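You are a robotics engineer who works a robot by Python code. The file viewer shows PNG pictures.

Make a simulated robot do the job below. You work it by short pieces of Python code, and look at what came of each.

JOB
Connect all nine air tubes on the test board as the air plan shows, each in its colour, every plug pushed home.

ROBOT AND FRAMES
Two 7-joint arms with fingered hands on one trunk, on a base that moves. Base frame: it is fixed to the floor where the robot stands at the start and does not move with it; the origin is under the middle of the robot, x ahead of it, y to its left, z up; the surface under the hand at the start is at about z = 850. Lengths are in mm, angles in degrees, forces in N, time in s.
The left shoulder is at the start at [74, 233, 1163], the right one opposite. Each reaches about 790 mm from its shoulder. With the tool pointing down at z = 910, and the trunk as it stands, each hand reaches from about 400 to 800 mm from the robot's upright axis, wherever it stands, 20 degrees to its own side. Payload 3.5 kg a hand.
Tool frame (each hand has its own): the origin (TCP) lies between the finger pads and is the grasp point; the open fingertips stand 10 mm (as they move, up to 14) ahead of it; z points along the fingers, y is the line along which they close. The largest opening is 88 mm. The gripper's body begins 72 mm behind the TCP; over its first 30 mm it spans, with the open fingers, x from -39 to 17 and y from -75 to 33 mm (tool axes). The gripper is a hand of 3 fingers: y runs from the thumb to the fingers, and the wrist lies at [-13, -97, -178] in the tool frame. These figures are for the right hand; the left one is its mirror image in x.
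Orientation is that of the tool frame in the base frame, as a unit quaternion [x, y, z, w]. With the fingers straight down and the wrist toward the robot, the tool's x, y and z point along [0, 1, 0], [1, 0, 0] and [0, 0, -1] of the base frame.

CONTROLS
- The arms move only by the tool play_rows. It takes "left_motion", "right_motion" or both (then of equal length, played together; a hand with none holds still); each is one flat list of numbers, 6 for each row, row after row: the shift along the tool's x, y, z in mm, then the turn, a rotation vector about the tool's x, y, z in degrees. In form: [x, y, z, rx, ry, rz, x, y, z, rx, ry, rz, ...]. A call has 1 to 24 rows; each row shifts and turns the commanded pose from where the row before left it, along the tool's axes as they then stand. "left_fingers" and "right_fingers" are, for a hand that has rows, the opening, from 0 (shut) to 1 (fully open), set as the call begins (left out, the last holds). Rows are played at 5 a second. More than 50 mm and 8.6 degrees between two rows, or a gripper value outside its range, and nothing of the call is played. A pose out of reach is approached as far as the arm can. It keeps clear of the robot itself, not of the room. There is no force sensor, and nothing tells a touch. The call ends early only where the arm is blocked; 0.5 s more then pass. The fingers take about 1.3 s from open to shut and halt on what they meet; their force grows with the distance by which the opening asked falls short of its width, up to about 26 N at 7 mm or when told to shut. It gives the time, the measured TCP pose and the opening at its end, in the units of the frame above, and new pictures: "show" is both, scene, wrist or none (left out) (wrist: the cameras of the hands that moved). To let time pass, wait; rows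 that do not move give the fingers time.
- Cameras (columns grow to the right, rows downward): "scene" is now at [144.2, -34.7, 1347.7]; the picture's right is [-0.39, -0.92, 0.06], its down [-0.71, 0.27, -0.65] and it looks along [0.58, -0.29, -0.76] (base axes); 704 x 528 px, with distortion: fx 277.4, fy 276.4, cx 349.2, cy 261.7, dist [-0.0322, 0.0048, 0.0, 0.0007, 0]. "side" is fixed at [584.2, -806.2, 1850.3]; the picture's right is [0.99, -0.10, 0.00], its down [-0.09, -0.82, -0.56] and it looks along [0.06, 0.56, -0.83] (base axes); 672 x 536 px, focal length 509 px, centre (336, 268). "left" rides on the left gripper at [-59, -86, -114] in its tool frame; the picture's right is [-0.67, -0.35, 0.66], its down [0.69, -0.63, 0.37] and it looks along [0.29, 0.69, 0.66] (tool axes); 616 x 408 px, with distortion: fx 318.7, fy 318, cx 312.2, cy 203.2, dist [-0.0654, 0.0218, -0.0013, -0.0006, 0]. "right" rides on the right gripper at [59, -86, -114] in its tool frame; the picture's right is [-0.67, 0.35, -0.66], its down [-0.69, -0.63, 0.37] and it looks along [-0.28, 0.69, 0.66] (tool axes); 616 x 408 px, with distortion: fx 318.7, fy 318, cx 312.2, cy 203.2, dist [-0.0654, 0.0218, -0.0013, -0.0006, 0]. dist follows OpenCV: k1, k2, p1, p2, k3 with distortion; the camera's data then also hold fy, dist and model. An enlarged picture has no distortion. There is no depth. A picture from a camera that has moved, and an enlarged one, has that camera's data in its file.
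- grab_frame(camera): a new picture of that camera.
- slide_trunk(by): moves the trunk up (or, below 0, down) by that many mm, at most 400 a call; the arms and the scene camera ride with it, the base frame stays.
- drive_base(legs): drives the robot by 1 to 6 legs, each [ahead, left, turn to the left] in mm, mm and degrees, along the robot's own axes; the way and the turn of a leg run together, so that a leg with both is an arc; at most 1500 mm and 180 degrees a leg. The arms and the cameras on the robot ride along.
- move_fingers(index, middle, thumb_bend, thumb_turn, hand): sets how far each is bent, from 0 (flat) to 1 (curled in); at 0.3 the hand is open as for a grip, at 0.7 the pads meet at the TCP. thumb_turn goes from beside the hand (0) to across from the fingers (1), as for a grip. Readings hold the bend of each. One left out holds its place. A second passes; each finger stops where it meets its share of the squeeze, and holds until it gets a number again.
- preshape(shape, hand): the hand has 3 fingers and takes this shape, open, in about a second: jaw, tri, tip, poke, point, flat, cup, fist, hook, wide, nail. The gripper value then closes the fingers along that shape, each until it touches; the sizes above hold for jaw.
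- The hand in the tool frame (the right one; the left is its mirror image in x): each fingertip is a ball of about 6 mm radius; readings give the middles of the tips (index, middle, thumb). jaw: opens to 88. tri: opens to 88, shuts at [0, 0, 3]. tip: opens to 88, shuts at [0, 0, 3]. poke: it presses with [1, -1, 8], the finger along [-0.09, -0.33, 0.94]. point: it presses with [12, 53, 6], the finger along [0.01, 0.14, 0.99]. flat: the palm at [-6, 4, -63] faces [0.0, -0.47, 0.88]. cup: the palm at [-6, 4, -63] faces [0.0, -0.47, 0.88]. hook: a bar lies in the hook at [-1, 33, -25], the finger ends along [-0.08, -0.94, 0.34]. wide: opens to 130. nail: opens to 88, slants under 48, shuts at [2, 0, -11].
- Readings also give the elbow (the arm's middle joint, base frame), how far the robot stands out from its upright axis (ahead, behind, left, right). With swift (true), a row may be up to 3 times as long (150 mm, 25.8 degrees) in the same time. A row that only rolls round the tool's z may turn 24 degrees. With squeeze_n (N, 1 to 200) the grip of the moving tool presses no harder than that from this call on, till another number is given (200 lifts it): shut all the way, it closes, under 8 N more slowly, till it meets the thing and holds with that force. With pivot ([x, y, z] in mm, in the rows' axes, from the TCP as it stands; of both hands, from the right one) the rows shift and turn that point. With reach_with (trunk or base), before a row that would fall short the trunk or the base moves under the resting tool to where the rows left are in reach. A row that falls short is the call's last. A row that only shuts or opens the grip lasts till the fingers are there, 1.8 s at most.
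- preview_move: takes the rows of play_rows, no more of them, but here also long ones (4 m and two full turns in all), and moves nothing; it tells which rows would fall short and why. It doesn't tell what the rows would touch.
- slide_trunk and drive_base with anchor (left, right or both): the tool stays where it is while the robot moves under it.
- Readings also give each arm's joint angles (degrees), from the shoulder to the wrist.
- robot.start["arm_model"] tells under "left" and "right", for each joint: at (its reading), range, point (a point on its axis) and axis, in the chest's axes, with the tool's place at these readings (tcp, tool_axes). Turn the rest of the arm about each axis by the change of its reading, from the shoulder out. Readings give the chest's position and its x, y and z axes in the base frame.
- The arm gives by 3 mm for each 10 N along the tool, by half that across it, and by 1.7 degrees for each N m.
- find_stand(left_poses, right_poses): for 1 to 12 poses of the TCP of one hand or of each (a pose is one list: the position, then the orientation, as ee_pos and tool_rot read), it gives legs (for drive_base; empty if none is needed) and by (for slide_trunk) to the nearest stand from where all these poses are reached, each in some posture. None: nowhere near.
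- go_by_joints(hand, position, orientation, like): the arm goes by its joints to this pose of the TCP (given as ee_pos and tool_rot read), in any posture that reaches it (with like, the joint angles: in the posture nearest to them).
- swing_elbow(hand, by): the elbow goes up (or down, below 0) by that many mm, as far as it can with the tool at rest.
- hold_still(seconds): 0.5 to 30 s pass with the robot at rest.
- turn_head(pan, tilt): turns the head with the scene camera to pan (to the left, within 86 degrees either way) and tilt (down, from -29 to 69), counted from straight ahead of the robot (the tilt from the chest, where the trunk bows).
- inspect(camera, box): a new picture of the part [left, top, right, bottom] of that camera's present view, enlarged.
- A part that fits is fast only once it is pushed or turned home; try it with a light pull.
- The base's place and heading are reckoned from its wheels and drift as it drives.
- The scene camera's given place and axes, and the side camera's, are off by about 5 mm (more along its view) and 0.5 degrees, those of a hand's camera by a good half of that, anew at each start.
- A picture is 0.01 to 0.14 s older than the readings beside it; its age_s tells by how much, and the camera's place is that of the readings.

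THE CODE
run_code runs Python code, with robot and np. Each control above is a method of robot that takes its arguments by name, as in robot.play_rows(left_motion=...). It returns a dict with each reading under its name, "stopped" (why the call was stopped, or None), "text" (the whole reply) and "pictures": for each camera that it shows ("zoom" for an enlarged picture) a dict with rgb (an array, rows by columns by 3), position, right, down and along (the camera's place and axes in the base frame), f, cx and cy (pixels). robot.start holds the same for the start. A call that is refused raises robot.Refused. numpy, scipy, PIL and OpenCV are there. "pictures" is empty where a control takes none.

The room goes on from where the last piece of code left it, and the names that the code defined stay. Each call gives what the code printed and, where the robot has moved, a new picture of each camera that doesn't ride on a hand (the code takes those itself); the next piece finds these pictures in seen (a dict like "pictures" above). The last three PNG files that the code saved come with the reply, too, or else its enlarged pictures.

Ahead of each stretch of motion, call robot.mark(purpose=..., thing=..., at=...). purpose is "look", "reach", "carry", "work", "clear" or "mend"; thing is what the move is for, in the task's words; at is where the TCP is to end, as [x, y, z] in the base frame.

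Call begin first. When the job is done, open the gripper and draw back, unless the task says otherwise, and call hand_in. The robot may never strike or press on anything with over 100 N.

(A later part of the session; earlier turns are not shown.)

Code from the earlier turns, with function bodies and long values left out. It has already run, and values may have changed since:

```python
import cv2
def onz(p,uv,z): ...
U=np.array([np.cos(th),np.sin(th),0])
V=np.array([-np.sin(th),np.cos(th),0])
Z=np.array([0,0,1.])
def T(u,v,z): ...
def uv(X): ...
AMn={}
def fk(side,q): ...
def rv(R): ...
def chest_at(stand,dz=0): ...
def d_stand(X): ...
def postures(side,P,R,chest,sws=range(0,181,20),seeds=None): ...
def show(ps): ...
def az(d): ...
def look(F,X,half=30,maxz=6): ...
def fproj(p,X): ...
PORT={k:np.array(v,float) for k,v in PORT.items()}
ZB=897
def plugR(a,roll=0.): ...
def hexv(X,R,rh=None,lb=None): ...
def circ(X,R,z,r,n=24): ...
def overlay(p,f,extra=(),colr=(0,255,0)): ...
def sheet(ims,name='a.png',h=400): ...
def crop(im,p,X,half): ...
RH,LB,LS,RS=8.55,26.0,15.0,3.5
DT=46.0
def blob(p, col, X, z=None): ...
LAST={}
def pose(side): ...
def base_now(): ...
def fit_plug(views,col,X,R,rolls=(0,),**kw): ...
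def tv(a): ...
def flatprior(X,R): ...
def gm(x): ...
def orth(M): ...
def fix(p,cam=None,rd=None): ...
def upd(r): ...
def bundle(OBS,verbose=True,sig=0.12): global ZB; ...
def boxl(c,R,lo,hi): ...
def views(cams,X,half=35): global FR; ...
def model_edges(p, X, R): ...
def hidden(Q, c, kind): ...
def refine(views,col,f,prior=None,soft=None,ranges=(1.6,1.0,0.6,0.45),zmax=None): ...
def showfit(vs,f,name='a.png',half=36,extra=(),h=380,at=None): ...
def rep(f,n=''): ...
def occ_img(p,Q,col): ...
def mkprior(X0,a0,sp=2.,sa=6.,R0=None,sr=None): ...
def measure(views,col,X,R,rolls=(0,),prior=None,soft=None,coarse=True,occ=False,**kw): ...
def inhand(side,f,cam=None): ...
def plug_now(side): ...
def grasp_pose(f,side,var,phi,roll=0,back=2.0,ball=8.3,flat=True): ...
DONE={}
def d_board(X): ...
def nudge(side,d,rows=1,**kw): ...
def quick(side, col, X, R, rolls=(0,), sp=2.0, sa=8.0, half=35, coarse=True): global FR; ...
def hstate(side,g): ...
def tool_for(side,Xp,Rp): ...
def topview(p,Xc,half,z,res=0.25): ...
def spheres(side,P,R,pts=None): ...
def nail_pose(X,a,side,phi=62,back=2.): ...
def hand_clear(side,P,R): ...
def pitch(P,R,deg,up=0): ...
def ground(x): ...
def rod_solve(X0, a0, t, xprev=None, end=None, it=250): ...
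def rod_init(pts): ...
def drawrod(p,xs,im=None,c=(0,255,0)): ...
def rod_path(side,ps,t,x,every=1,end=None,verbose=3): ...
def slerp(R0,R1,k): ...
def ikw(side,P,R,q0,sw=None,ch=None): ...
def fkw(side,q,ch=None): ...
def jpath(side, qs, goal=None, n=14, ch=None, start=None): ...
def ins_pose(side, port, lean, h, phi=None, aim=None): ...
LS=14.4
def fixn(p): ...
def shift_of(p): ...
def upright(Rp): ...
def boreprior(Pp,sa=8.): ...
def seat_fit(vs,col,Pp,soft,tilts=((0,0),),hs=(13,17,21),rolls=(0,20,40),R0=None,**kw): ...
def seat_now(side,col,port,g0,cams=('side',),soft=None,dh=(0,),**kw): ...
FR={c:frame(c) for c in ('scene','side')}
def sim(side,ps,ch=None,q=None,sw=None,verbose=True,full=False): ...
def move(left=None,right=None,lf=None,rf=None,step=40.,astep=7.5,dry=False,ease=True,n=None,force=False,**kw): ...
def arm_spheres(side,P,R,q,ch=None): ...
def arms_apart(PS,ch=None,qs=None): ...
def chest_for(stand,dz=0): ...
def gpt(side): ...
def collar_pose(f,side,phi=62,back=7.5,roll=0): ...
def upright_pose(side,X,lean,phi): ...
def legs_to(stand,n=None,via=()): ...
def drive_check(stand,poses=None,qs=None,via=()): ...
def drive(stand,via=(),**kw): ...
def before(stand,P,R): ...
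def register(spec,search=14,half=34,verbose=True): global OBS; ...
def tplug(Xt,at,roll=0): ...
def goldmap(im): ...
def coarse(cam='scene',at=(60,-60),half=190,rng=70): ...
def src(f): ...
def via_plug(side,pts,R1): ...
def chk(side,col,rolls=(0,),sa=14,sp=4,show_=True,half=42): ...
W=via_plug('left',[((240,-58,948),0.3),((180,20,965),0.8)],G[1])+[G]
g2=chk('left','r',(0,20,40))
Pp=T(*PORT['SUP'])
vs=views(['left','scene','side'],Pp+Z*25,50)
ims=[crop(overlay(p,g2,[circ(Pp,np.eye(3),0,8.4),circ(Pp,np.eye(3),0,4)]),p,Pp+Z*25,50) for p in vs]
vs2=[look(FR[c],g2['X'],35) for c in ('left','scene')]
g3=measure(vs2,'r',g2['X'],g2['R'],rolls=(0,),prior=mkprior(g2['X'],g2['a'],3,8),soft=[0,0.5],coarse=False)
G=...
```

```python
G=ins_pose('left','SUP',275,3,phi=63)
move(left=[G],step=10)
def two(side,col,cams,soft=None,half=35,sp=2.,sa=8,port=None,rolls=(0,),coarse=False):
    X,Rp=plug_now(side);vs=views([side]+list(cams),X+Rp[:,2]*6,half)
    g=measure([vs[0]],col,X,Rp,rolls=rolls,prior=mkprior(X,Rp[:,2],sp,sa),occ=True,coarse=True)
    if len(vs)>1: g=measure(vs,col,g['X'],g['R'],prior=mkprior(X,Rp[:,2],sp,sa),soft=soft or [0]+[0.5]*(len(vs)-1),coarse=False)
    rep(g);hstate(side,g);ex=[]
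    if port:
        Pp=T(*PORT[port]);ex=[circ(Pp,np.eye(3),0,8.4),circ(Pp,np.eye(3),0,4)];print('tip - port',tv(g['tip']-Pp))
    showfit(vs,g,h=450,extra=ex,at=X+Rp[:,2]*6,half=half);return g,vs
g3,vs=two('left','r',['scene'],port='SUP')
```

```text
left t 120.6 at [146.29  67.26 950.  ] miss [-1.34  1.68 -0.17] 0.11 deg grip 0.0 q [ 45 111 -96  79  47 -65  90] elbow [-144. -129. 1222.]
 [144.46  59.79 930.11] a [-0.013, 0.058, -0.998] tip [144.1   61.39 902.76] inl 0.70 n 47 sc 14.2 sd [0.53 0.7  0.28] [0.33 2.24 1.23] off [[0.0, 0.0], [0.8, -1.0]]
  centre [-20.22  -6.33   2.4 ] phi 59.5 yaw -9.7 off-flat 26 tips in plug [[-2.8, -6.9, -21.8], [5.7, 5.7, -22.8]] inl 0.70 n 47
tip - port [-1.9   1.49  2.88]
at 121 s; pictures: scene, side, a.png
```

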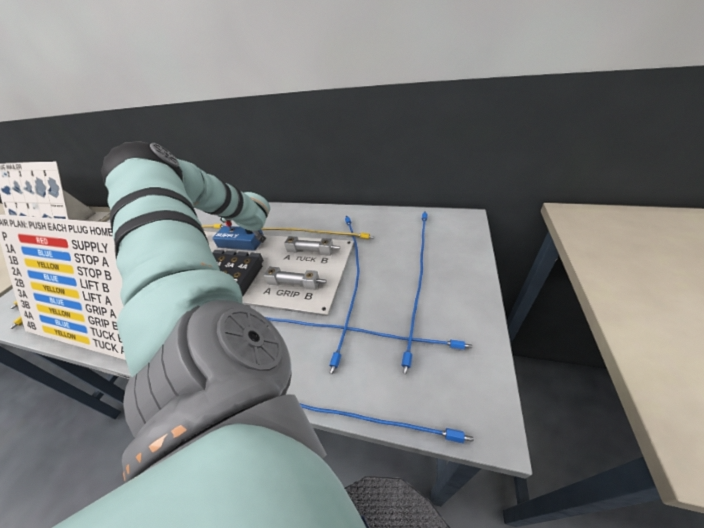

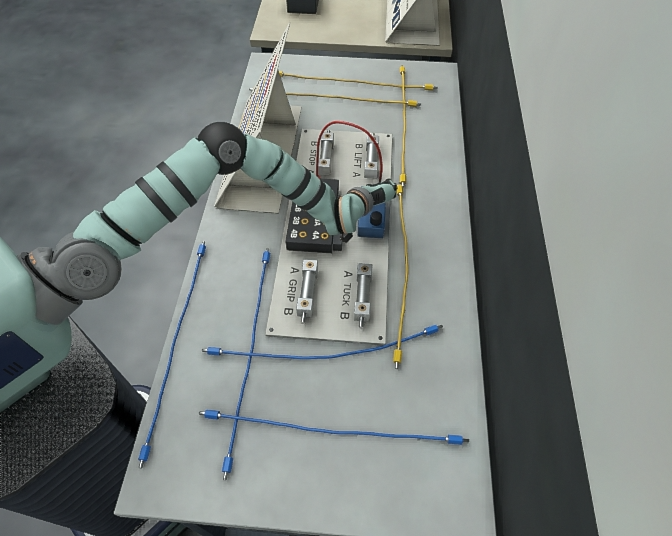

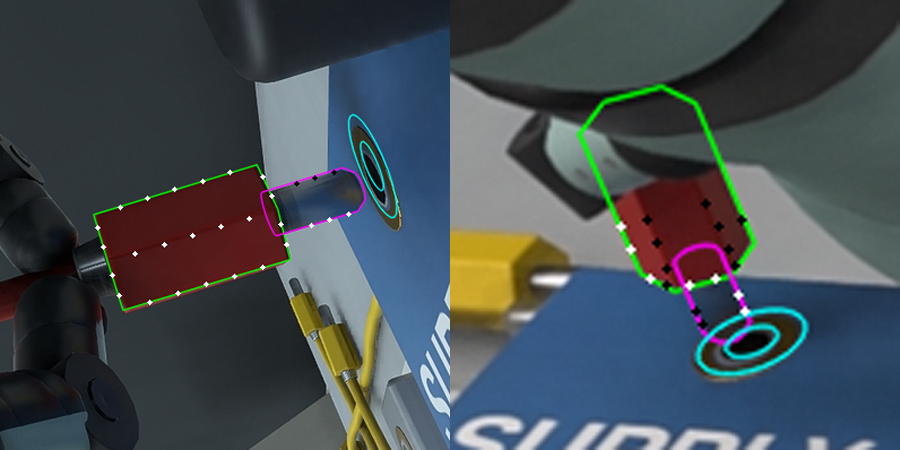

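```python
code='''
def plugmask(p,g,shape,grow=1.0):
    m=np.zeros(shape,np.uint8);k=((g['X']-p['position'])@p['along'])/p['f']
    for pts in (hexv(g['X'],g['R']),np.vstack([circ(g['X'],g['R'],LB/2,RS),circ(g['X'],g['R'],LB/2+LS-1,RS),circ(g['X'],g['R'],LB/2+LS,RS-1)])):
        cv2.fillConvexPoly(m,cv2.convexHull(np.round(fproj(p,pts)).astype(np.int32)),1)
    n=int(grow/k)*2+1;return cv2.dilate(m,cv2.getStructuringElement(cv2.MORPH_ELLIPSE,(n,n)))
def ringoff(p,Pp,g=None,rng=3.5,ro=8.4,ri=4.0):
    im=np.asarray(p['rgb']).astype(np.float32);H,W=im.shape[:2];k=((Pp-p['position'])@p['along'])/p['f']
    G=np.clip((im[...,0]-im[...,2])/(im.sum(-1)+40),-0.04,0.14);tp=np.zeros((H,W),np.uint8);ar=np.zeros((H,W),np.uint8)
    pl=lambda r:np.round(fproj(p,circ(Pp,np.eye(3),0,r,60))*16).astype(np.int32)
    cv2.fillPoly(tp,[pl(ro)],255,cv2.LINE_AA,4);cv2.fillPoly(tp,[pl(ri)],0,cv2.LINE_AA,4);cv2.fillPoly(ar,[pl(ro)],1,8,4);n=int((rng+1.5)/k)*2+1
    ar=cv2.dilate(ar,cv2.getStructuringElement(cv2.MORPH_ELLIPSE,(n,n)))>0
    if g is not None: ar&=plugmask(p,g,(H,W))==0
    tp=cv2.GaussianBlur(tp.astype(np.float32)/255,(0,0),max(0.7,0.25/k));y,x=np.nonzero(ar)
    if len(x)<50: return None
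    st=max(1,len(x)//4000);x=x[::st].astype(np.float32);y=y[::st].astype(np.float32);v=G[y.astype(int),x.astype(int)];v=v-v.mean();v/=np.linalg.norm(v)+1e-9
    def sc(d):
        t=cv2.remap(tp,(x-d[0]/k).astype(np.float32)[None],(y-d[1]/k).astype(np.float32)[None],cv2.INTER_LINEAR)[0];t=t-t.mean();return t@v/(np.linalg.norm(t)+1e-9)
    d=max(((a,b) for a in np.arange(-rng,rng+.1,0.5) for b in np.arange(-rng,rng+.1,0.5)),key=sc)
    for s_ in (0.17,0.05): d=max(((d[0]+a*s_,d[1]+b*s_) for a in range(-3,4) for b in range(-3,4)),key=sc)
    return np.array(d),sc(d)
def shifted(p,d):
    q=dict(p);q['position']=p['position']-d[0]*p['right']-d[1]*p['down'];return q
def rel(side,col,port,cams=(),half=35,sp=2.5,sa=8,rolls=(0,),vs=None,minsc=0.5):
    # the held plug measured against the port's own ring
    X,Rp=plug_now(side);Pp=T(*PORT[port]);at=(X+Pp)/2
    vs=vs or views([side]+list(cams),at,half)
    g=measure([vs[0]],col,X,Rp,rolls=rolls,prior=mkprior(X,Rp[:,2],sp,sa),occ=True,coarse=True);g0=g;ws=[];soft=[];d0=np.zeros(3)
    for i,p in enumerate(vs):
        o=ringoff(p,Pp,g);ok=o is not None and o[1]>minsc;print('  ring',p['cam'],None if o is None else (o[0].round(2),round(float(o[1]),2)))
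        ws.append(shifted(p,o[0]) if ok else p);soft.append(0.15 if ok else 1.0)
        if i==0 and ok: d0=ws[0]['position']-p['position']
    soft[0]=0 if soft[0]<1 else soft[0]
    g=measure(ws,col,g['X']+d0,g['R'],prior=mkprior(X+d0,Rp[:,2],sp,sa),soft=soft,coarse=False)
    rep(g);hstate(side,dict(g,X=g['X']-d0));g['d']=g['tip']-Pp;print('tip - port',tv(g['d']),'gap %.1f'%((g['X']+g['a']*LB/2-Pp)[2]),'reading error',tv(d0))
    showfit(ws,g,h=450,extra=[circ(Pp,np.eye(3),0,8.4),circ(Pp,np.eye(3),0,4)],at=at,half=half);return g,vs
'''
open('lib_v2.py','w').write(code);exec(code)
g3,vs=rel('left','r','SUP',vs=vs)
```

```text
ring left (array([0.67, 2.05]), 0.85)
  ring scene (array([-0.17, -0.1 ]), 0.84)
 [146.52  59.35 930.02] a [-0.011, 0.067, -0.998] tip [146.22  61.17 902.69] inl 0.80 n 45 sc 13.8 sd [0.54 0.71 0.28] [0.33 2.34 1.22] off [[0.0, 0.0], [-0.1, 0.0]]
  centre [-19.98  -5.94   3.07] phi 59.1 yaw -9.5 off-flat 26 tips in plug [[-2.2, -6.9, -21.9], [6.2, 5.7, -22.9]] inl 0.80 n 45
tip - port [0.22 1.27 2.81] gap 17.2 reading error [ 1.78 -1.21 -0.06]
at 121 s; pictures: a.png
```

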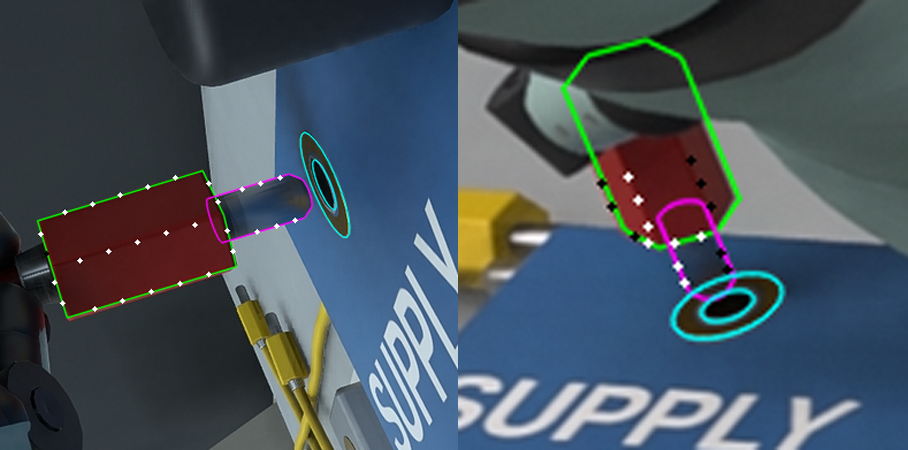

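```python
robot.mark(purpose='work',thing='red plug into SUPPLY',at=[float(v) for v in pose('left')[0]-Z*19])
P,R=pose('left');row=lambda d:[float(x) for x in R.T@d]+[0,0,0]
r=upd(robot.play_rows(left_motion=row(-U*0.2-V*0.8-Z*1.5)+row(-Z*3)+row(-Z*3.5)+row(-Z*3.5),squeeze_n=16));print(uv(pose('left')[0]),LAST['left_fingertips'])
g3,vs=rel('left','r','SUP',['scene'])
```

```text
[146.05  65.57 943.9 ] [[-4.1, 5.0, -9.8], [7.4, -2.3, -48.1], [2.0, -9.1, -12.2]]
  ring left (array([-0.33,  1.05]), 0.86)
  ring scene (array([-0.22,  0.17]), 0.86)
 [144.04  55.72 927.14] a [-0.059, -0.016, -0.998] tip [142.43  55.29 899.79] inl 0.82 n 56 sc 16.1 sd [0.52 0.7  0.16] [0.32 1.92 0.83] off [[0.0, 0.0], [-0.0, -0.0]]
  centre [-17.47  -6.99  -1.  ] phi 63.4 yaw -13.3 off-flat 25 tips in plug [[-3.4, -7.5, -18.2], [5.4, 4.9, -21.3]] inl 0.82 n 56
tip - port [-3.57 -4.61 -0.09] gap 14.3 reading error [ 0.75 -0.45 -0.66]
at 122 s; pictures: scene, side, a.png
```

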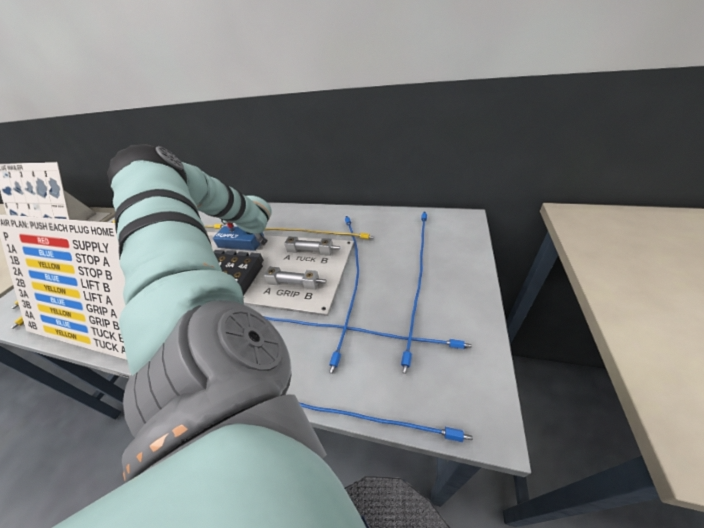

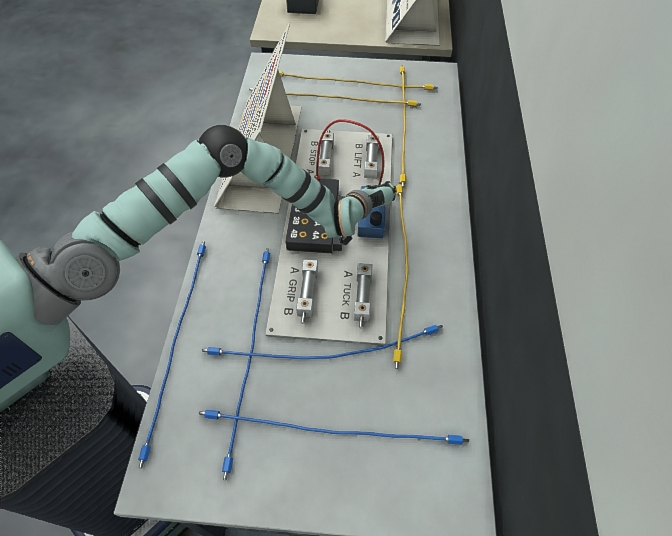

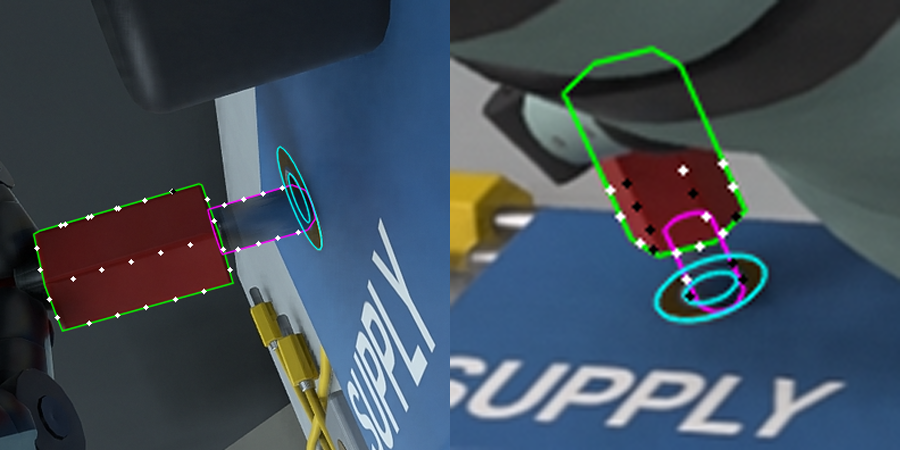

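```python
robot.mark(purpose='mend',thing='red plug into SUPPLY',at=[float(v) for v in pose('left')[0]+Z*6])
nudge('left',Z*7+U*1.5+V*2,rows=2)
g3,vs=rel('left','r','SUP',['scene'],sp=4)
```

```text
t 122.8 asked [1.5 2.  7. ] went [3.39 3.7  0.8 ] at [149.44  69.27 944.7 ] grip 0.0 [[-3.2, 3.7, -9.6], [2.0, -9.1, -12.2]]
  ring left (array([-0.33,  0.27]), 0.83)
  ring scene (array([0.07, 0.05]), 0.86)
 [144.47  59.86 926.64] a [-0.157, -0.014, -0.988] tip [140.17  59.48 899.58] inl 0.77 n 53 sc 15.6 sd [0.49 0.64 0.12] [0.31 1.71 1.15] off [[0.0, 0.0], [0.0, -0.0]]
  centre [-18.32  -9.48  -0.04] phi 62.3 yaw -18.6 off-flat 27 tips in plug [[-2.6, -6.4, -21.1], [5.1, 5.3, -22.5]] inl 0.77 n 53
tip - port [-5.83 -0.42 -0.3 ] gap 13.9 reading error [ 0.13 -0.06 -0.4 ]
at 123 s; pictures: scene, side, a.png
```

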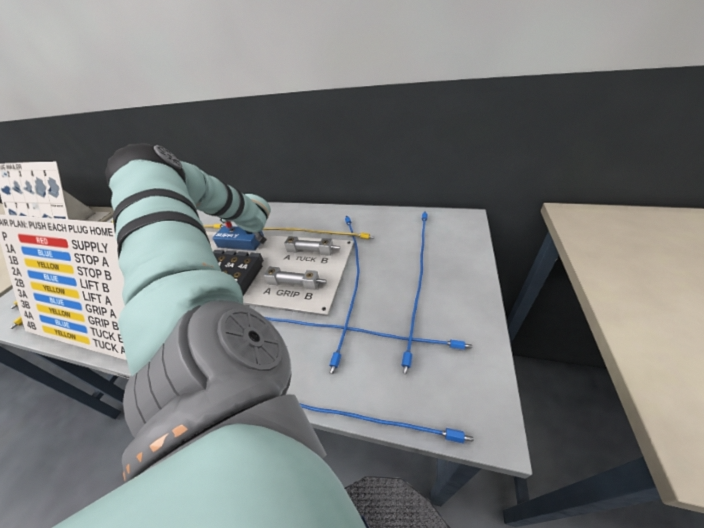

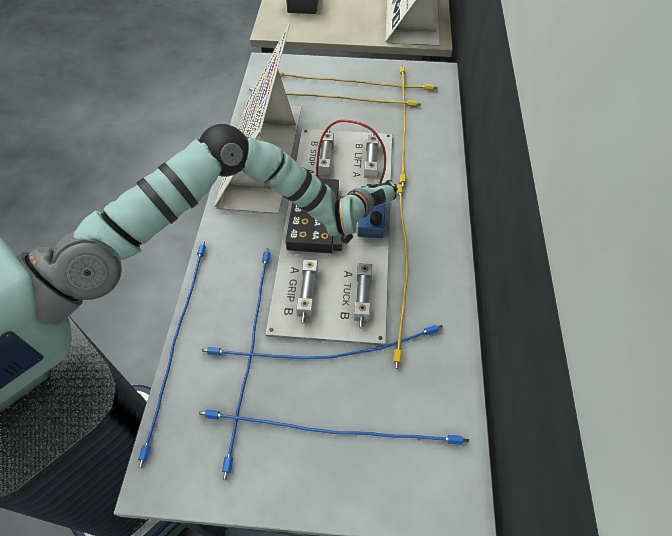

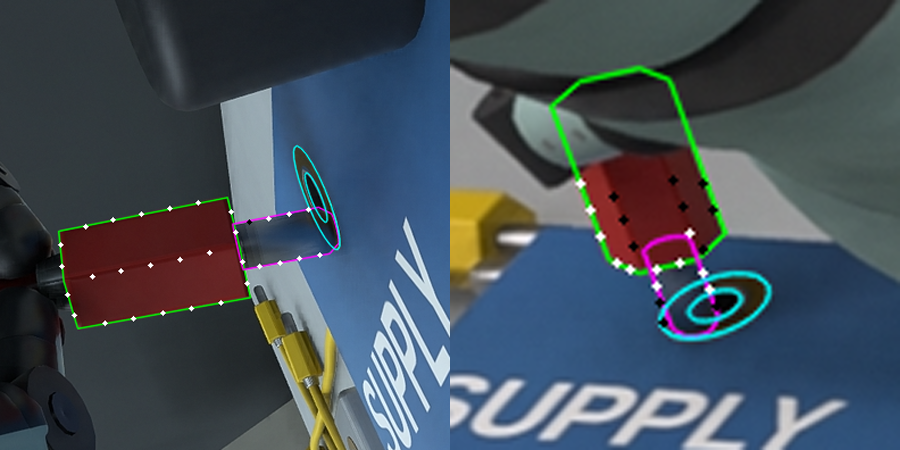

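```python
nudge('left',Z*3+U*3,rows=1)
g3,vs=rel('left','r','SUP',['scene'],sp=4)
```

```text
t 124.3 asked [3. 0. 3.] went [ 1.66 -1.99  2.9 ] at [151.1   67.27 947.6 ] grip 0.0 [[-3.2, 3.7, -9.6], [2.3, -10.0, -12.1]]
  ring left (array([0.05, 0.43]), 0.86)
  ring scene (array([ 0.17, -0.12]), 0.87)
 [146.59  58.48 929.91] a [-0.15, 0.004, -0.989] tip [142.47  58.57 902.82] inl 0.75 n 51 sc 13.8 sd [0.51 0.68 0.13] [0.32 1.77 1.18] off [[0.0, 0.0], [-0.1, 0.1]]
  centre [-17.99  -9.09   0.6 ] phi 61.3 yaw -18.0 off-flat 29 tips in plug [[-2.1, -6.6, -21.0], [5.7, 6.2, -22.4]] inl 0.75 n 51
tip - port [-3.53 -1.33  2.94] gap 17.2 reading error [ 0.35 -0.23 -0.1 ]
at 124 s; pictures: scene, side, a.png
```

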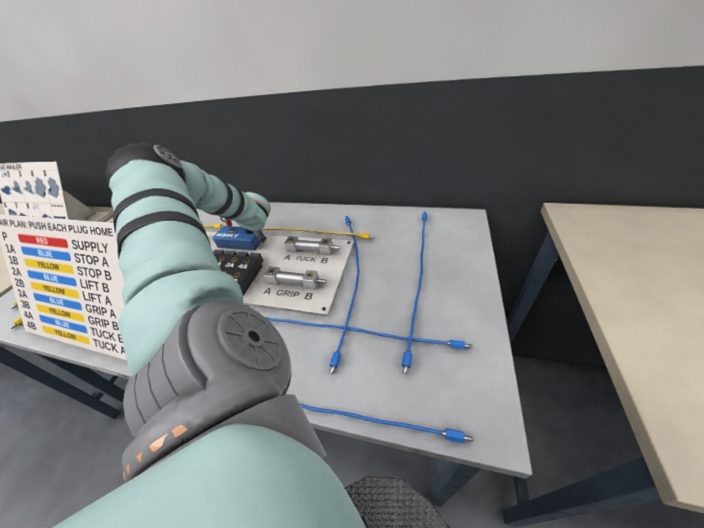

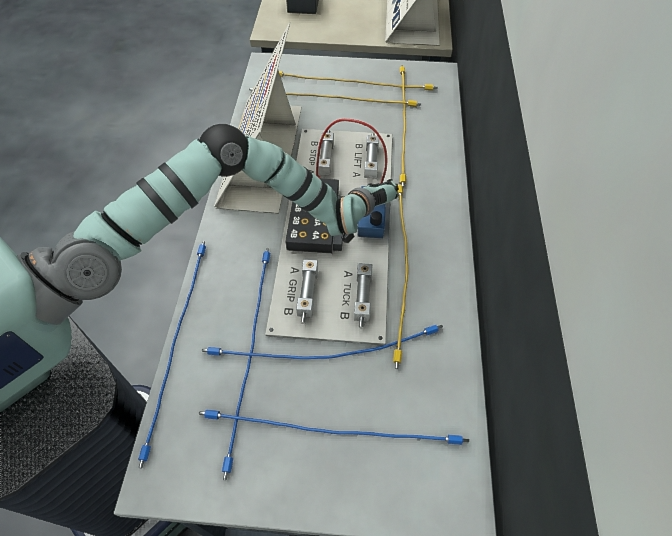

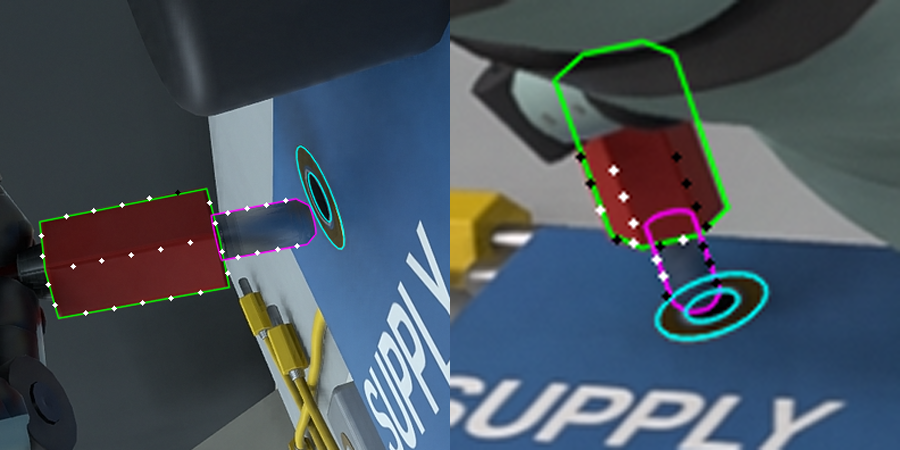

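```python
def play(side,ds,**kw):
    P,R=pose(side);rows=[]
    for d in ds: rows+=[float(x) for x in R.T@d]+[0,0,0]
    r=upd(robot.play_rows(**{side+'_motion':rows},**kw));P2=pose(side)[0];print('t',LAST['time_s'],'asked',tv(sum(ds)),'went',tv(P2-P),'at',uv(P2),LAST[side+'_fingertips'][::2]);return r
def feed(side,g,depth=7.5,L=46):
    d=g['d'];h=np.array([1,1,0.]);up=g['a']*h*L;k=(depth-2.5)/2
    return play(side,[-d*h-Z*max(0,d[2]-2),-Z*1.5,-Z*(min(d[2],2)+1),up/2-Z*k,up/2-Z*k])
robot.mark(purpose='work',thing='red plug into SUPPLY',at=[float(v) for v in pose('left')[0]-Z*19])
feed('left',g3)
g3,vs=rel('left','r','SUP',['scene'],sp=4)
```

```text
t 125.8 asked [ -3.38   1.49 -10.44] went [-2.38  2.96 -8.6 ] at [148.72  70.24 939.  ] [[-2.7, 5.4, -10.3], [2.3, -10.0, -12.1]]
  ring left (array([0.23, 0.18]), 0.84)
  ring scene (array([0.17, 0.12]), 0.89)
 [146.55  60.8  922.1 ] a [-0.015, -0.053, -0.999] tip [146.14  59.36 894.74] inl 0.80 n 45 sc 13.9 sd [0.6  0.81 0.15] [1.85 0.94 1.26] off [[0.0, 0.0], [0.0, 0.0]]
  centre [-18.36  -6.75  -0.47] phi 65.9 yaw -11.1 off-flat -28 tips in plug [[6.5, -5.9, -20.3], [-2.1, 7.8, -22.5]] inl 0.80 n 45
tip - port [ 0.14 -0.54 -5.14] gap 9.2 reading error [ 0.2  -0.15  0.16]
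at 126 s; pictures: scene, side, a.png
```

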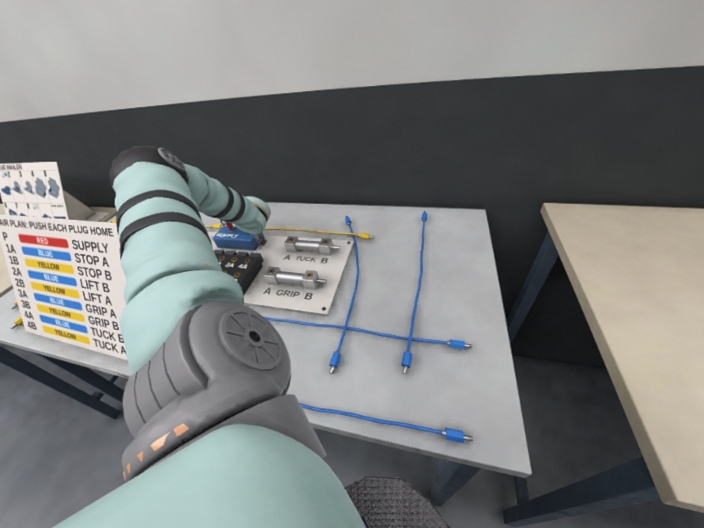

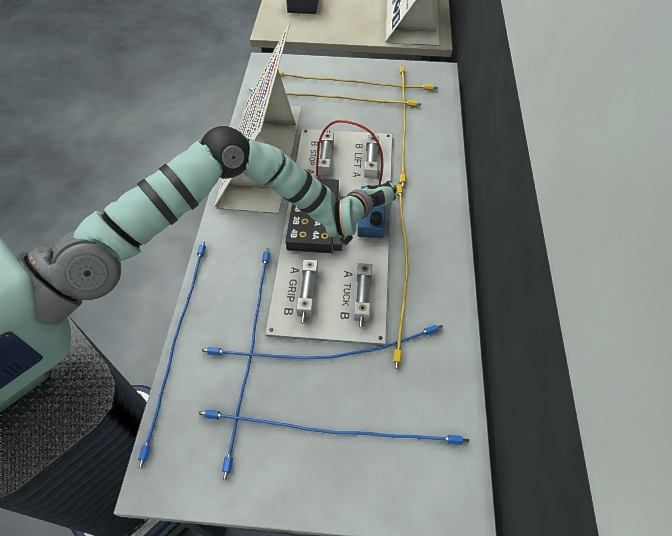

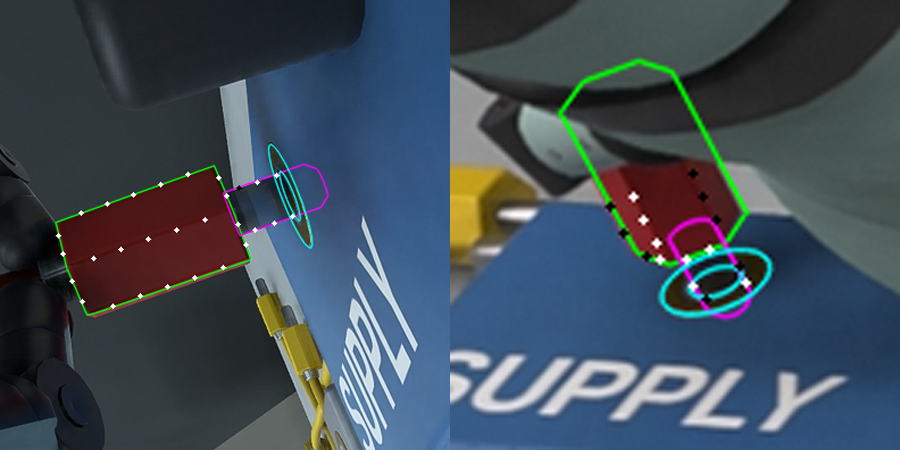

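```python
play('left',[-V*1.2-Z*3.5,-Z*3.5,-Z*3.5,-Z*3.5])
g3,vs=rel('left','r','SUP',['scene'],sp=4)
```

```text
t 127.2 asked [  0.   -1.2 -14. ] went [ -2.51  -2.59 -10.2 ] at [146.21  67.65 928.8 ] [[-2.7, 5.4, -10.3], [1.6, -9.4, -12.1]]
  ring left (array([0.5 , 0.67]), 0.53)
  ring scene (array([-2.56, -4.16]), 0.57)
 [145.35  58.39 912.42] a [-0.044, -0.102, -0.994] tip [144.14  55.6  885.19] inl 0.69 n 36 sc 11.2 sd [0.79 0.93 0.1 ] [1.81 0.9  1.42] off [[0.0, 0.0], [0.0, 0.0]]
  centre [-17.95  -5.81  -0.36] phi 68.7 yaw -13.3 off-flat -30 tips in plug [[6.7, -3.9, -19.9], [-1.2, 9.4, -21.0]] inl 0.69 n 36
tip - port [ -1.86  -4.3  -14.69] gap -0.4 reading error [ 0.65 -0.46  0.24]
at 127 s; pictures: scene, side, a.png
```

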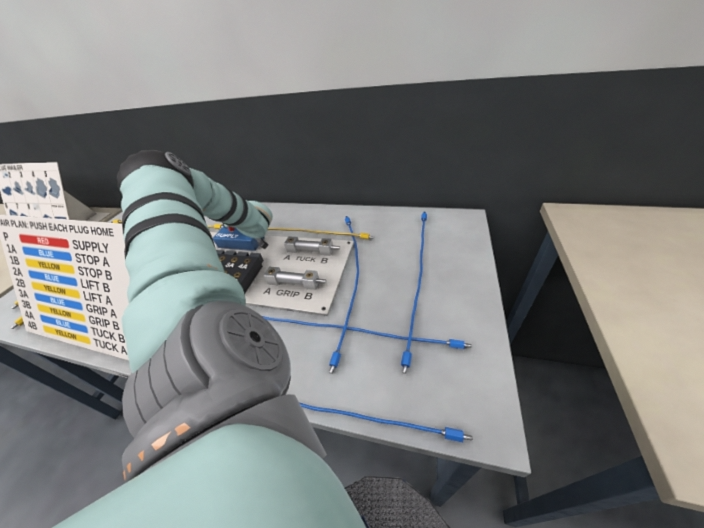

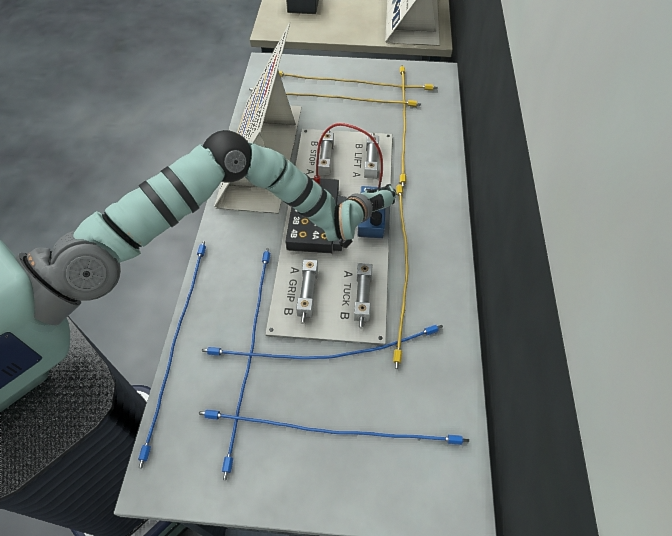

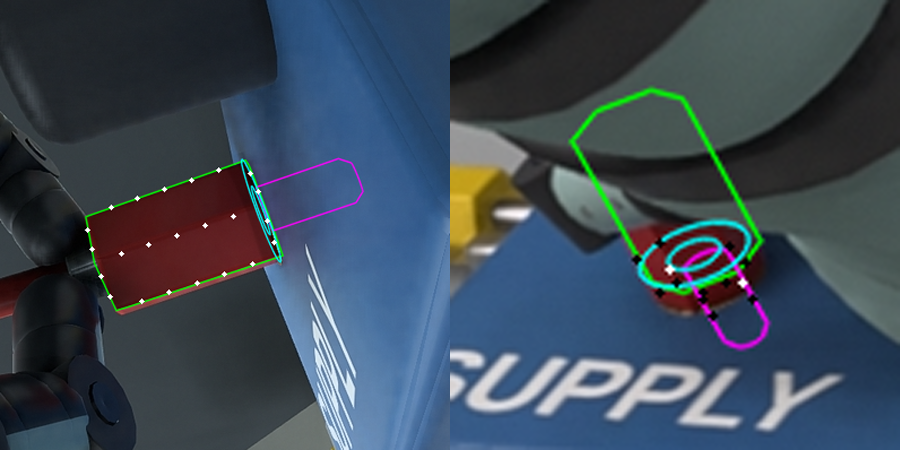

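```python
play('left',[Z*4.5,Z*2.5,Z*2.5])
def gapview(side,port,cams=(),half=26,h=450):
    Pp=T(*PORT[port]);vs=views(([side] if side else [])+list(cams),Pp+Z*12,half)
    sheet([crop(np.asarray(p['rgb']),p,Pp+Z*12,half) for p in vs],'a.png',h);return vs
vs=gapview('left','SUP',['scene'])
g4=refine(vs[:1],'r',dict(X=T(*PORT['SUP'])+Z*13.5,R=upright(g3['R'])),boreprior(T(*PORT['SUP'])),[1.0]);print((g4['X']+g4['a']*13-T(*PORT['SUP']))[2],g4['inl'],g4['off'])
```

```text
t 128.2 asked [0.  0.  9.5] went [ 2.49 -0.18  3.4 ] at [148.7   67.47 932.2 ] [[-3.5, 4.4, -10.2], [1.6, -9.4, -12.1]]
1.17659965081657 1.0 [[-0.36 -1.04]]
at 128 s; pictures: scene, side, a.png
```

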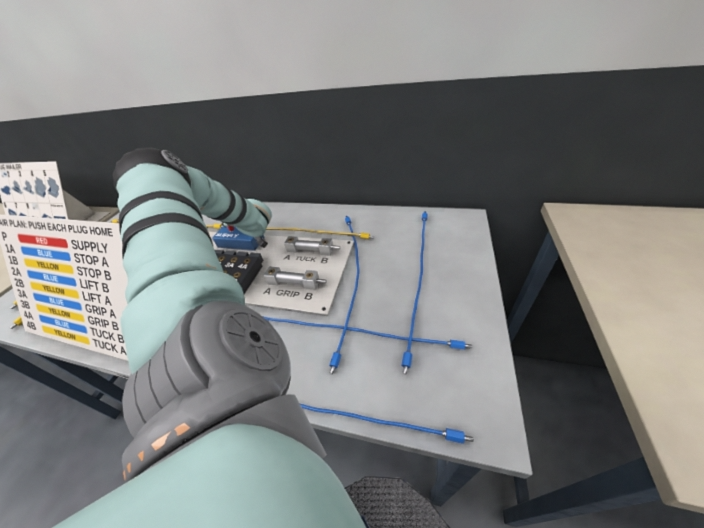

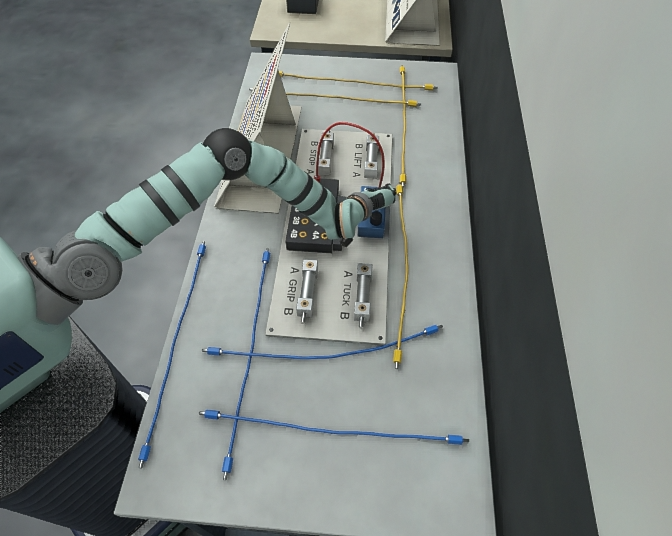

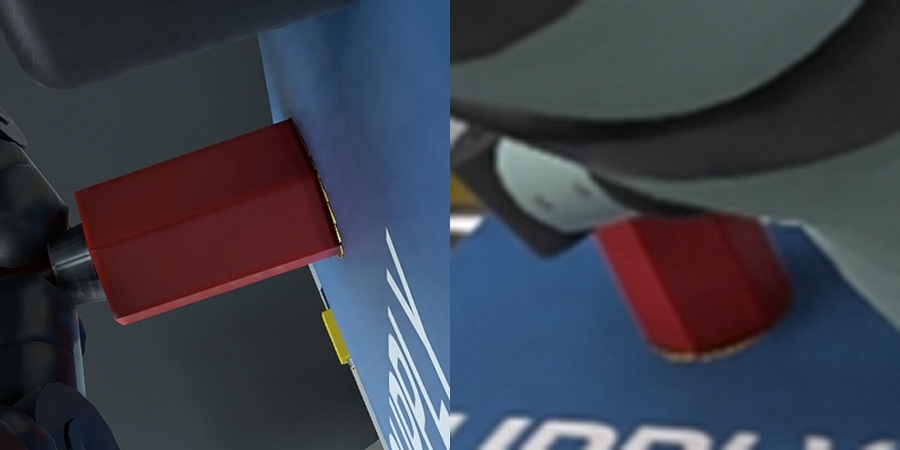

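```python
DONE['SUP']='r'
print([k for k in robot.start]);print(robot.start['text'][:2500])
for s_ in ('left',):
    m=AMn[s_];print(m['lim'].tolist());p=fk(s_,m['at'])[2];print(p.round(),np.linalg.norm(p[3]-p[1]),np.linalg.norm(p[5]-p[3]))
print({k:v for k,v in LAST.items() if 'trunk' in k or 'chest' in k or 'stands' in k or 'out' in k})
```

```text
['stopped', 'text', 'time_s', 'left_ee_pos', 'left_tool_rot', 'left_grip_width', 'left_shape', 'left_bend', 'left_fingertips', 'left_joint angles', 'left_elbow', 'right_ee_pos', 'right_tool_rot', 'right_grip_width', 'right_shape', 'right_bend', 'right_fingertips', 'right_joint angles', 'right_elbow', 'trunk travel left (down, up)', 'robot x, y, heading', 'stands out', 'chest position', 'chest axes', 'head pan, tilt', 'pictures', 'arm_model']
time_s: 0.0
left_ee_pos: [473.6, 173.3, 1156.0]
left_tool_rot: [0.707, 0.707, -0.001, -0.001]
left_grip_width: 87.5
left_shape: jaw
left_bend: [0.3, 0.3, 0.3, 0.97]
left_fingertips: [[-5.6, 49.1, 2.1], [9.3, 50.0, 3.4], [-0.4, -50.7, 1.3]]
left_joint angles: [100.3, 73.0, -55.6, 119.0, 117.9, -112.4, 105.6]
left_elbow: [274.6, 443.9, 1255.7]
right_ee_pos: [402.9, -263.4, 1109.9]
right_tool_rot: [0.707, 0.707, -0.001, 0.0]
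right_grip_width: 87.6
right_shape: jaw
right_bend: [0.3, 0.3, 0.3, 0.97]
right_fingertips: [[5.8, 49.4, 2.5], [-8.5, 49.9, 3.5], [-0.1, -50.5, 1.3]]
right_joint angles: [61.5, 90.6, -19.8, 136.1, 118.4, -108.6, 97.8]
right_elbow: [172.6, -517.2, 1202.9]
trunk travel left (down, up): [-225.0, 230.0]
robot x, y, heading: [-0.3, 0.3, 0.1]
stands out: [537.0, 230.0, 508.0, 581.0]
chest position: [14.6, -0.8, 1146.7]
chest axes: [[0.9898, 0.0001, -0.1424], [0.0, 1.0, 0.0004], [0.1424, -0.0004, 0.9898]]
head pan, tilt: [-23.4, 42.1]
[[-66.0, 170.0], [-23.0, 147.0], [-147.0, 147.0], [2.0, 144.0], [-164.0, 164.0], [-164.0, 164.0], [-172.0, 172.0]]
[[ 37. 174.   1.]
 [ 56. 234.  23.]
 [106. 303.  54.]
 [239. 444. 141.]
 [282. 369. 183.]
 [326. 188. 237.]
 [366. 188. 199.]] 302.4817680456129 287.31983920363035
{'trunk travel left (down, up)': [-224.0, 231.0], 'stands out': [559.0, 256.0, 886.0, 606.0], 'chest position': [-1.2, -391.7, 1144.2], 'chest axes': [[0.6054, -0.7824, -0.1463], [0.7908, 0.6121, -0.001], [0.0903, -0.115, 0.9892]], "right joints allow a turn about the tool's z of": [160.0, -200.0], 'right hand out of reach, approached as far as the arm can': 'row 4 (row 4: joint 4 at its end (1 is at the shoulder); short by 9.0 mm and 0.0 degrees)', "left joints allow a turn about the tool's z of": [40.0, -80.0]}
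at 128 s; pictures: none, as the robot has not moved
```

```python
code='''
GEO={}
for s_ in ('left','right'):
    P,R,pts,axs=fk(s_,AMn[s_]['at']);A=axs[6]*np.sign(axs[6]@(P-pts[5]));GEO[s_]=dict(S=pts[1],W=R.T@(pts[5]-P),A=R.T@A,L1=np.linalg.norm(pts[3]-pts[1]),L2=np.linalg.norm(pts[5]-pts[3]))
SWS=np.arange(20,181,10.)
def elbows(side,P,R,ch):
    G=GEO[side];pc,Rc=ch;S=pc+Rc@G['S'];W=P+R@G['W'];A=R@G['A'];D=np.linalg.norm(W-S);n=(W-S)/D;L1,L2=G['L1'],G['L2']
    if D>L1+L2-8 or D<215: return None
    a=(L1**2-L2**2+D*D)/2/D;r=np.sqrt(L1*L1-a*a);d=-Rc[:,2];d=d-n*(d@n);d/=np.linalg.norm(d);o=np.cross(n,d)*(1 if side=='left' else -1)
    E=S+n*a+r*(np.cos(np.radians(SWS))[:,None]*d+np.sin(np.radians(SWS))[:,None]*o);bend=np.degrees(np.arccos(np.clip((W-E)@A/L2,-1,1)))
    t=np.linspace(0,1,8)[None,:,None];X=np.concatenate([W+(E[:,None]-W)*t,E[:,None]+(S-E[:,None])*t],1);rad=np.r_[np.linspace(46,52,8),np.linspace(55,60,8)]
    cl=(d_stand(X.reshape(-1,3)).reshape(len(SWS),16)-rad).min(1);tb=(X[...,2]-rad).min(1)-(ZB+10)
    return dict(E=E,bend=bend,stand=cl,tab=tb,D=D,X=X,rad=rad)
def port_pose(side,port,lean,phi=62,h=0):
    return upright_pose(side,T(*PORT[port])+Z*(26+8+h),lean,phi)
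def best_reach(side,P,R,ch,maxbend=112,swr=(60,170)):
    e=elbows(side,P,R,ch)
    if e is None: return (-999,0,0,0)
    sc=np.minimum(np.minimum(e['stand'],e['tab']+20),(maxbend-e['bend'])*4+30);sc[(SWS<swr[0])|(SWS>swr[1])]=-999;i=sc.argmax();return (sc[i],SWS[i],e['bend'][i],e['D'])
'''
open('lib_g2.py','w').write(code);exec(code)
print(GEO['left'])
import time;t0=time.time()
def scan(side,port,leans,stand,dz):
    ch=chest_at(stand,dz);b=(-999,)
    for l in leans:
        P,R=port_pose(side,port,l);S=spheres(side,P,R);hc=(d_stand(S[:,:3])-S[:,3]).min();r=best_reach(side,P,R,ch)
        if min(r[0],hc)>b[0]: b=(round(min(r[0],hc)),l,int(r[1]),round(r[2]),round(r[3]))
    return b
res=[]
for dz in (60,120,180,225):
  for hd in (-70,-55,-40,-25,-10,5):
    for v in range(-150,450,50):
        st=(-550,v,hd)
        a=[scan('left',k,range(80,171,10),st,dz) for k in ('STOPA','STOPB','LIFTA','LIFTB')]
        bl=scan('left','1A',range(200,291,10),st,dz);br=scan('right','1A',range(180,291,10),st,dz)
        res.append((dz,hd,v,a,bl,br))
print(time.time()-t0)
for name,f in (('STOPA+L',lambda r:min(r[3][0][0],r[4][0])),('STOPB+L',lambda r:min(r[3][1][0],r[4][0])),('LIFTA+L',lambda r:min(r[3][2][0],r[4][0])),('LIFTB+L',lambda r:min(r[3][3][0],r[4][0])),('STOPA+R',lambda r:min(r[3][0][0],r[5][0])),('LIFTB+R',lambda r:min(r[3][3][0],r[5][0]))):
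    print(name)
    for r in sorted(res,key=f)[::-1][:3]: print('  ',r)
```

```text
{'S': array([ 56.3, 233.9,  23.3]), 'W': array([  12.67,  -96.92, -177.89]), 'A': array([-0. ,  0.6,  0.8]), 'L1': np.float64(302.4817680456129), 'L2': np.float64(287.31983920363035)}
18.688247203826904
STOPA+L
   (180, -70, 150, [(72, 80, 150, 98, 553), (49, 100, 170, 105, 570), (84, 140, 170, 78, 535), (50, 150, 170, 82, 555)], (83, 290, 170, 79, 508), (-999,))
   (120, -55, 100, [(72, 80, 160, 97, 526), (58, 100, 170, 101, 539), (88, 130, 170, 84, 530), (55, 140, 170, 88, 549)], (74, 290, 170, 82, 487), (-999,))
   (120, -70, 150, [(72, 80, 150, 95, 521), (61, 100, 170, 101, 538), (88, 140, 170, 77, 501), (58, 140, 170, 89, 547)], (85, 290, 170, 79, 473), (-999,))
STOPB+L
   (120, -70, 200, [(72, 80, 140, 90, 509), (70, 80, 150, 102, 538), (88, 140, 160, 68, 484), (77, 130, 170, 90, 547)], (63, 290, 170, 84, 503), (-999,))
   (120, -70, 150, [(72, 80, 150, 95, 521), (61, 100, 170, 101, 538), (88, 140, 170, 77, 501), (58, 140, 170, 89, 547)], (85, 290, 170, 79, 473), (-999,))
   (60, -70, 150, [(72, 80, 170, 98, 493), (61, 100, 170, 101, 512), (85, 140, 170, 77, 472), (59, 140, 170, 88, 521)], (80, 290, 170, 80, 443), (-999,))
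LIFTA+L
   (120, -70, 150, [(72, 80, 150, 95, 521), (61, 100, 170, 101, 538), (88, 140, 170, 77, 501), (58, 140, 170, 89, 547)], (85, 290, 170, 79, 473), (-999,))
   (180, -70, 150, [(72, 80, 150, 98, 553), (49, 100, 170, 105, 570), (84, 140, 170, 78, 535), (50, 150, 170, 82, 555)], (83, 290, 170, 79, 508), (-999,))
   (60, -70, 150, [(72, 80, 170, 98, 493), (61, 100, 170, 101, 512), (85, 140, 170, 77, 472), (59, 140, 170, 88, 521)], (80, 290, 170, 80, 443), (-999,))
LIFTB+L
   (120, -70, 200, [(72, 80, 140, 90, 509), (70, 80, 150, 102, 538), (88, 140, 160, 68, 484), (77, 130, 170, 90, 547)], (63, 290, 170, 84, 503), (-999,))
   (60, -70, 200, [(72, 80, 170, 94, 480), (70, 80, 160, 102, 511), (88, 140, 170, 73, 455), (75, 140, 170, 82, 495)], (60, 290, 170, 86, 475), (-999,))
   (180, -70, 200, [(72, 80, 140, 93, 542), (68, 90, 170, 102, 559), (88, 140, 160, 69, 519), (69, 140, 170, 84, 555)], (59, 290, 170, 85, 536), (-999,))
STOPA+R
   (120, -25, 200, [(56, 100, 170, 81, 525), (53, 100, 170, 88, 528), (56, 140, 170, 61, 532), (52, 140, 170, 70, 535)], (-24, 250, 170, 77, 565), (82, 200, 90, 43, 569))
   (120, -25, 150, [(56, 100, 170, 84, 524), (47, 100, 170, 93, 536), (56, 140, 170, 65, 531), (44, 140, 170, 74, 544)], (-17, 250, 170, 75, 529), (86, 200, 90, 38, 569))
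   (60, -25, 200, [(55, 100, 170, 81, 498), (52, 90, 170, 96, 523), (55, 140, 170, 61, 505), (51, 140, 170, 69, 509)], (-24, 250, 170, 78, 540), (90, 210, 60, 61, 571))
LIFTB+R
   (60, -25, 300, [(46, 100, 170, 76, 516), (64, 110, 80, 64, 472), (47, 140, 170, 53, 520), (66, 140, 80, 41, 505)], (-39, 230, 140, 75, 565), (73, 200, 100, 51, 561))
   (60, -25, 350, [(38, 110, 150, 56, 504), (66, 100, 80, 72, 504), (38, 150, 160, 37, 515), (79, 140, 80, 37, 510)], (-40, 200, 140, 56, 532), (58, 200, 100, 61, 575))
   (120, -25, 250, [(53, 100, 170, 79, 531), (56, 100, 170, 85, 524), (53, 140, 170, 58, 537), (56, 140, 170, 66, 531)], (-33, 240, 170, 72, 576), (73, 200, 100, 50, 574))
at 128 s; pictures: none, as the robot has not moved
```

```python
def scan2(side,port,leans,stand,dz,swr):
    ch=chest_at(stand,dz);b=(-999,)
    for l in leans:
        P,R=port_pose(side,port,l);S=spheres(side,P,R);hc=(d_stand(S[:,:3])-S[:,3]).min();r=best_reach(side,P,R,ch,swr=swr)
        if min(r[0],hc)>b[0]: b=(round(min(r[0],hc)),l,int(r[1]),round(r[2]),round(r[3]))
    return b
for cyl,blk in (('STOPA','1A'),('STOPB','1B'),('LIFTA','2B'),('LIFTB','2A')):
  for swm in (120,145,170):
    out=[]
    for dz in (60,100,140,180):
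      for hd in (-45,-35,-25,-15):
        for v in range(100,420,40):
            st=(-550,v,hd);b=scan2('right',blk,range(180,231,10),st,dz,(50,140))
            if b[0]<30 or b[4]>570: continue
            a=scan2('left',cyl,range(80,151,10),st,dz,(60,swm));out.append((min(a[0],b[0]),dz,hd,v,a,b))
    print(cyl,swm,sorted(out)[::-1][0])
show(postures('left',*port_pose('left','STOPA',100),chest_at((-550,200,-30),100),sws=(120,140,160,175)))
```

```text
STOPA 120 (40, 60, -35, 260, (40, 100, 120, 61, 475), (54, 190, 90, 41, 569))
STOPA 145 (60, 60, -35, 180, (60, 90, 140, 80, 494), (62, 190, 90, 31, 563))
STOPA 170 (65, 60, -35, 100, (71, 80, 170, 100, 519), (65, 190, 90, 25, 568))
STOPB 120 (56, 60, -15, 300, (56, 110, 80, 67, 504), (56, 230, 50, 91, 558))
STOPB 145 (56, 60, -15, 300, (56, 110, 80, 67, 504), (56, 230, 50, 91, 558))
STOPB 170 (56, 60, -15, 300, (56, 110, 80, 67, 504), (56, 230, 50, 91, 558))
LIFTA 120 (52, 60, -35, 380, (52, 140, 120, 26, 510), (68, 190, 100, 56, 569))
LIFTA 145 (68, 100, -35, 260, (68, 130, 140, 54, 524), (78, 200, 50, 62, 569))
LIFTA 170 (78, 100, -35, 260, (78, 130, 170, 66, 524), (78, 200, 50, 62, 569))
LIFTB 120 (77, 60, -25, 340, (77, 140, 80, 38, 508), (86, 190, 100, 48, 558))
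LIFTB 145 (77, 60, -25, 340, (77, 140, 80, 38, 508), (86, 190, 100, 48, 558))
LIFTB 170 (77, 60, -25, 340, (77, 140, 80, 38, 508), (86, 190, 100, 48, 558))
  sw 120 [ 67  70 -97  76 -19  73 -40] lim 50 stand 28 tab 124 body 299 [ -93.  483. 1210.]
  sw 140 [  83   65 -126   76    1   77  -55] lim 21 stand 53 tab 124 body 288 [ -77.  443. 1246.]
at 128 s; pictures: none, as the robot has not moved
```

```python
def flat(col,uvz,azd,cams=('scene','side'),half=40,soft=None,name='a.png',show_=True):
    X=T(uvz[0],uvz[1],ZB-DT+7.7);vs=views(list(cams),X,half)
    c=blob(vs[0],col,X);X=onz(vs[0],c,ZB-DT+9);X[2]=ZB-DT+7.7
    g=measure(vs,col,X,plugR(az(azd),0),rolls=(0,),prior=flatprior,soft=soft or [0]+[1.5]*(len(vs)-1));rep(g)
    if show_: showfit(vs,g,name,h=400)
    return g
gB=flat('b',(-156,-491),177)
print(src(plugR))
G=collar_pose(gB,'left',62);print(uv(G[0]),hand_clear('left',*G));show(postures('left',*G,chest_for(base_now(),60),sws=(80,100,120,140)))
```

```text
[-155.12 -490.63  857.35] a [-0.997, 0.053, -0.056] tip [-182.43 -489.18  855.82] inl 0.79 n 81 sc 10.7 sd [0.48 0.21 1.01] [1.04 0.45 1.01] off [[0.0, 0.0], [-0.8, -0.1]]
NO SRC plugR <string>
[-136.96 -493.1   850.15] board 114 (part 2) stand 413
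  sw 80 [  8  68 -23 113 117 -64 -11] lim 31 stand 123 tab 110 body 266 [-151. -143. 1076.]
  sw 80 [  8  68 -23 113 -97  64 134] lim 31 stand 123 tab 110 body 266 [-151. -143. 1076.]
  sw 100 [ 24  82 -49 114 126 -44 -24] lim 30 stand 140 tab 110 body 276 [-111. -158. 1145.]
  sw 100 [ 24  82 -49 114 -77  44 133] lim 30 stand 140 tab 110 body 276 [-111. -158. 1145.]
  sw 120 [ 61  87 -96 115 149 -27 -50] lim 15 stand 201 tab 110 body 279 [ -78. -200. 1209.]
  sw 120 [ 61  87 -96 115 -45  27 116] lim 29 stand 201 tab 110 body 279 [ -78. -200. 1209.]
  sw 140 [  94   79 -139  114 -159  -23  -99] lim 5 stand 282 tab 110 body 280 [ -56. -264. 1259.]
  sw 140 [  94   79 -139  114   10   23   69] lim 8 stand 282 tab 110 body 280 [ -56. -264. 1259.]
at 128 s; pictures: a.png
```

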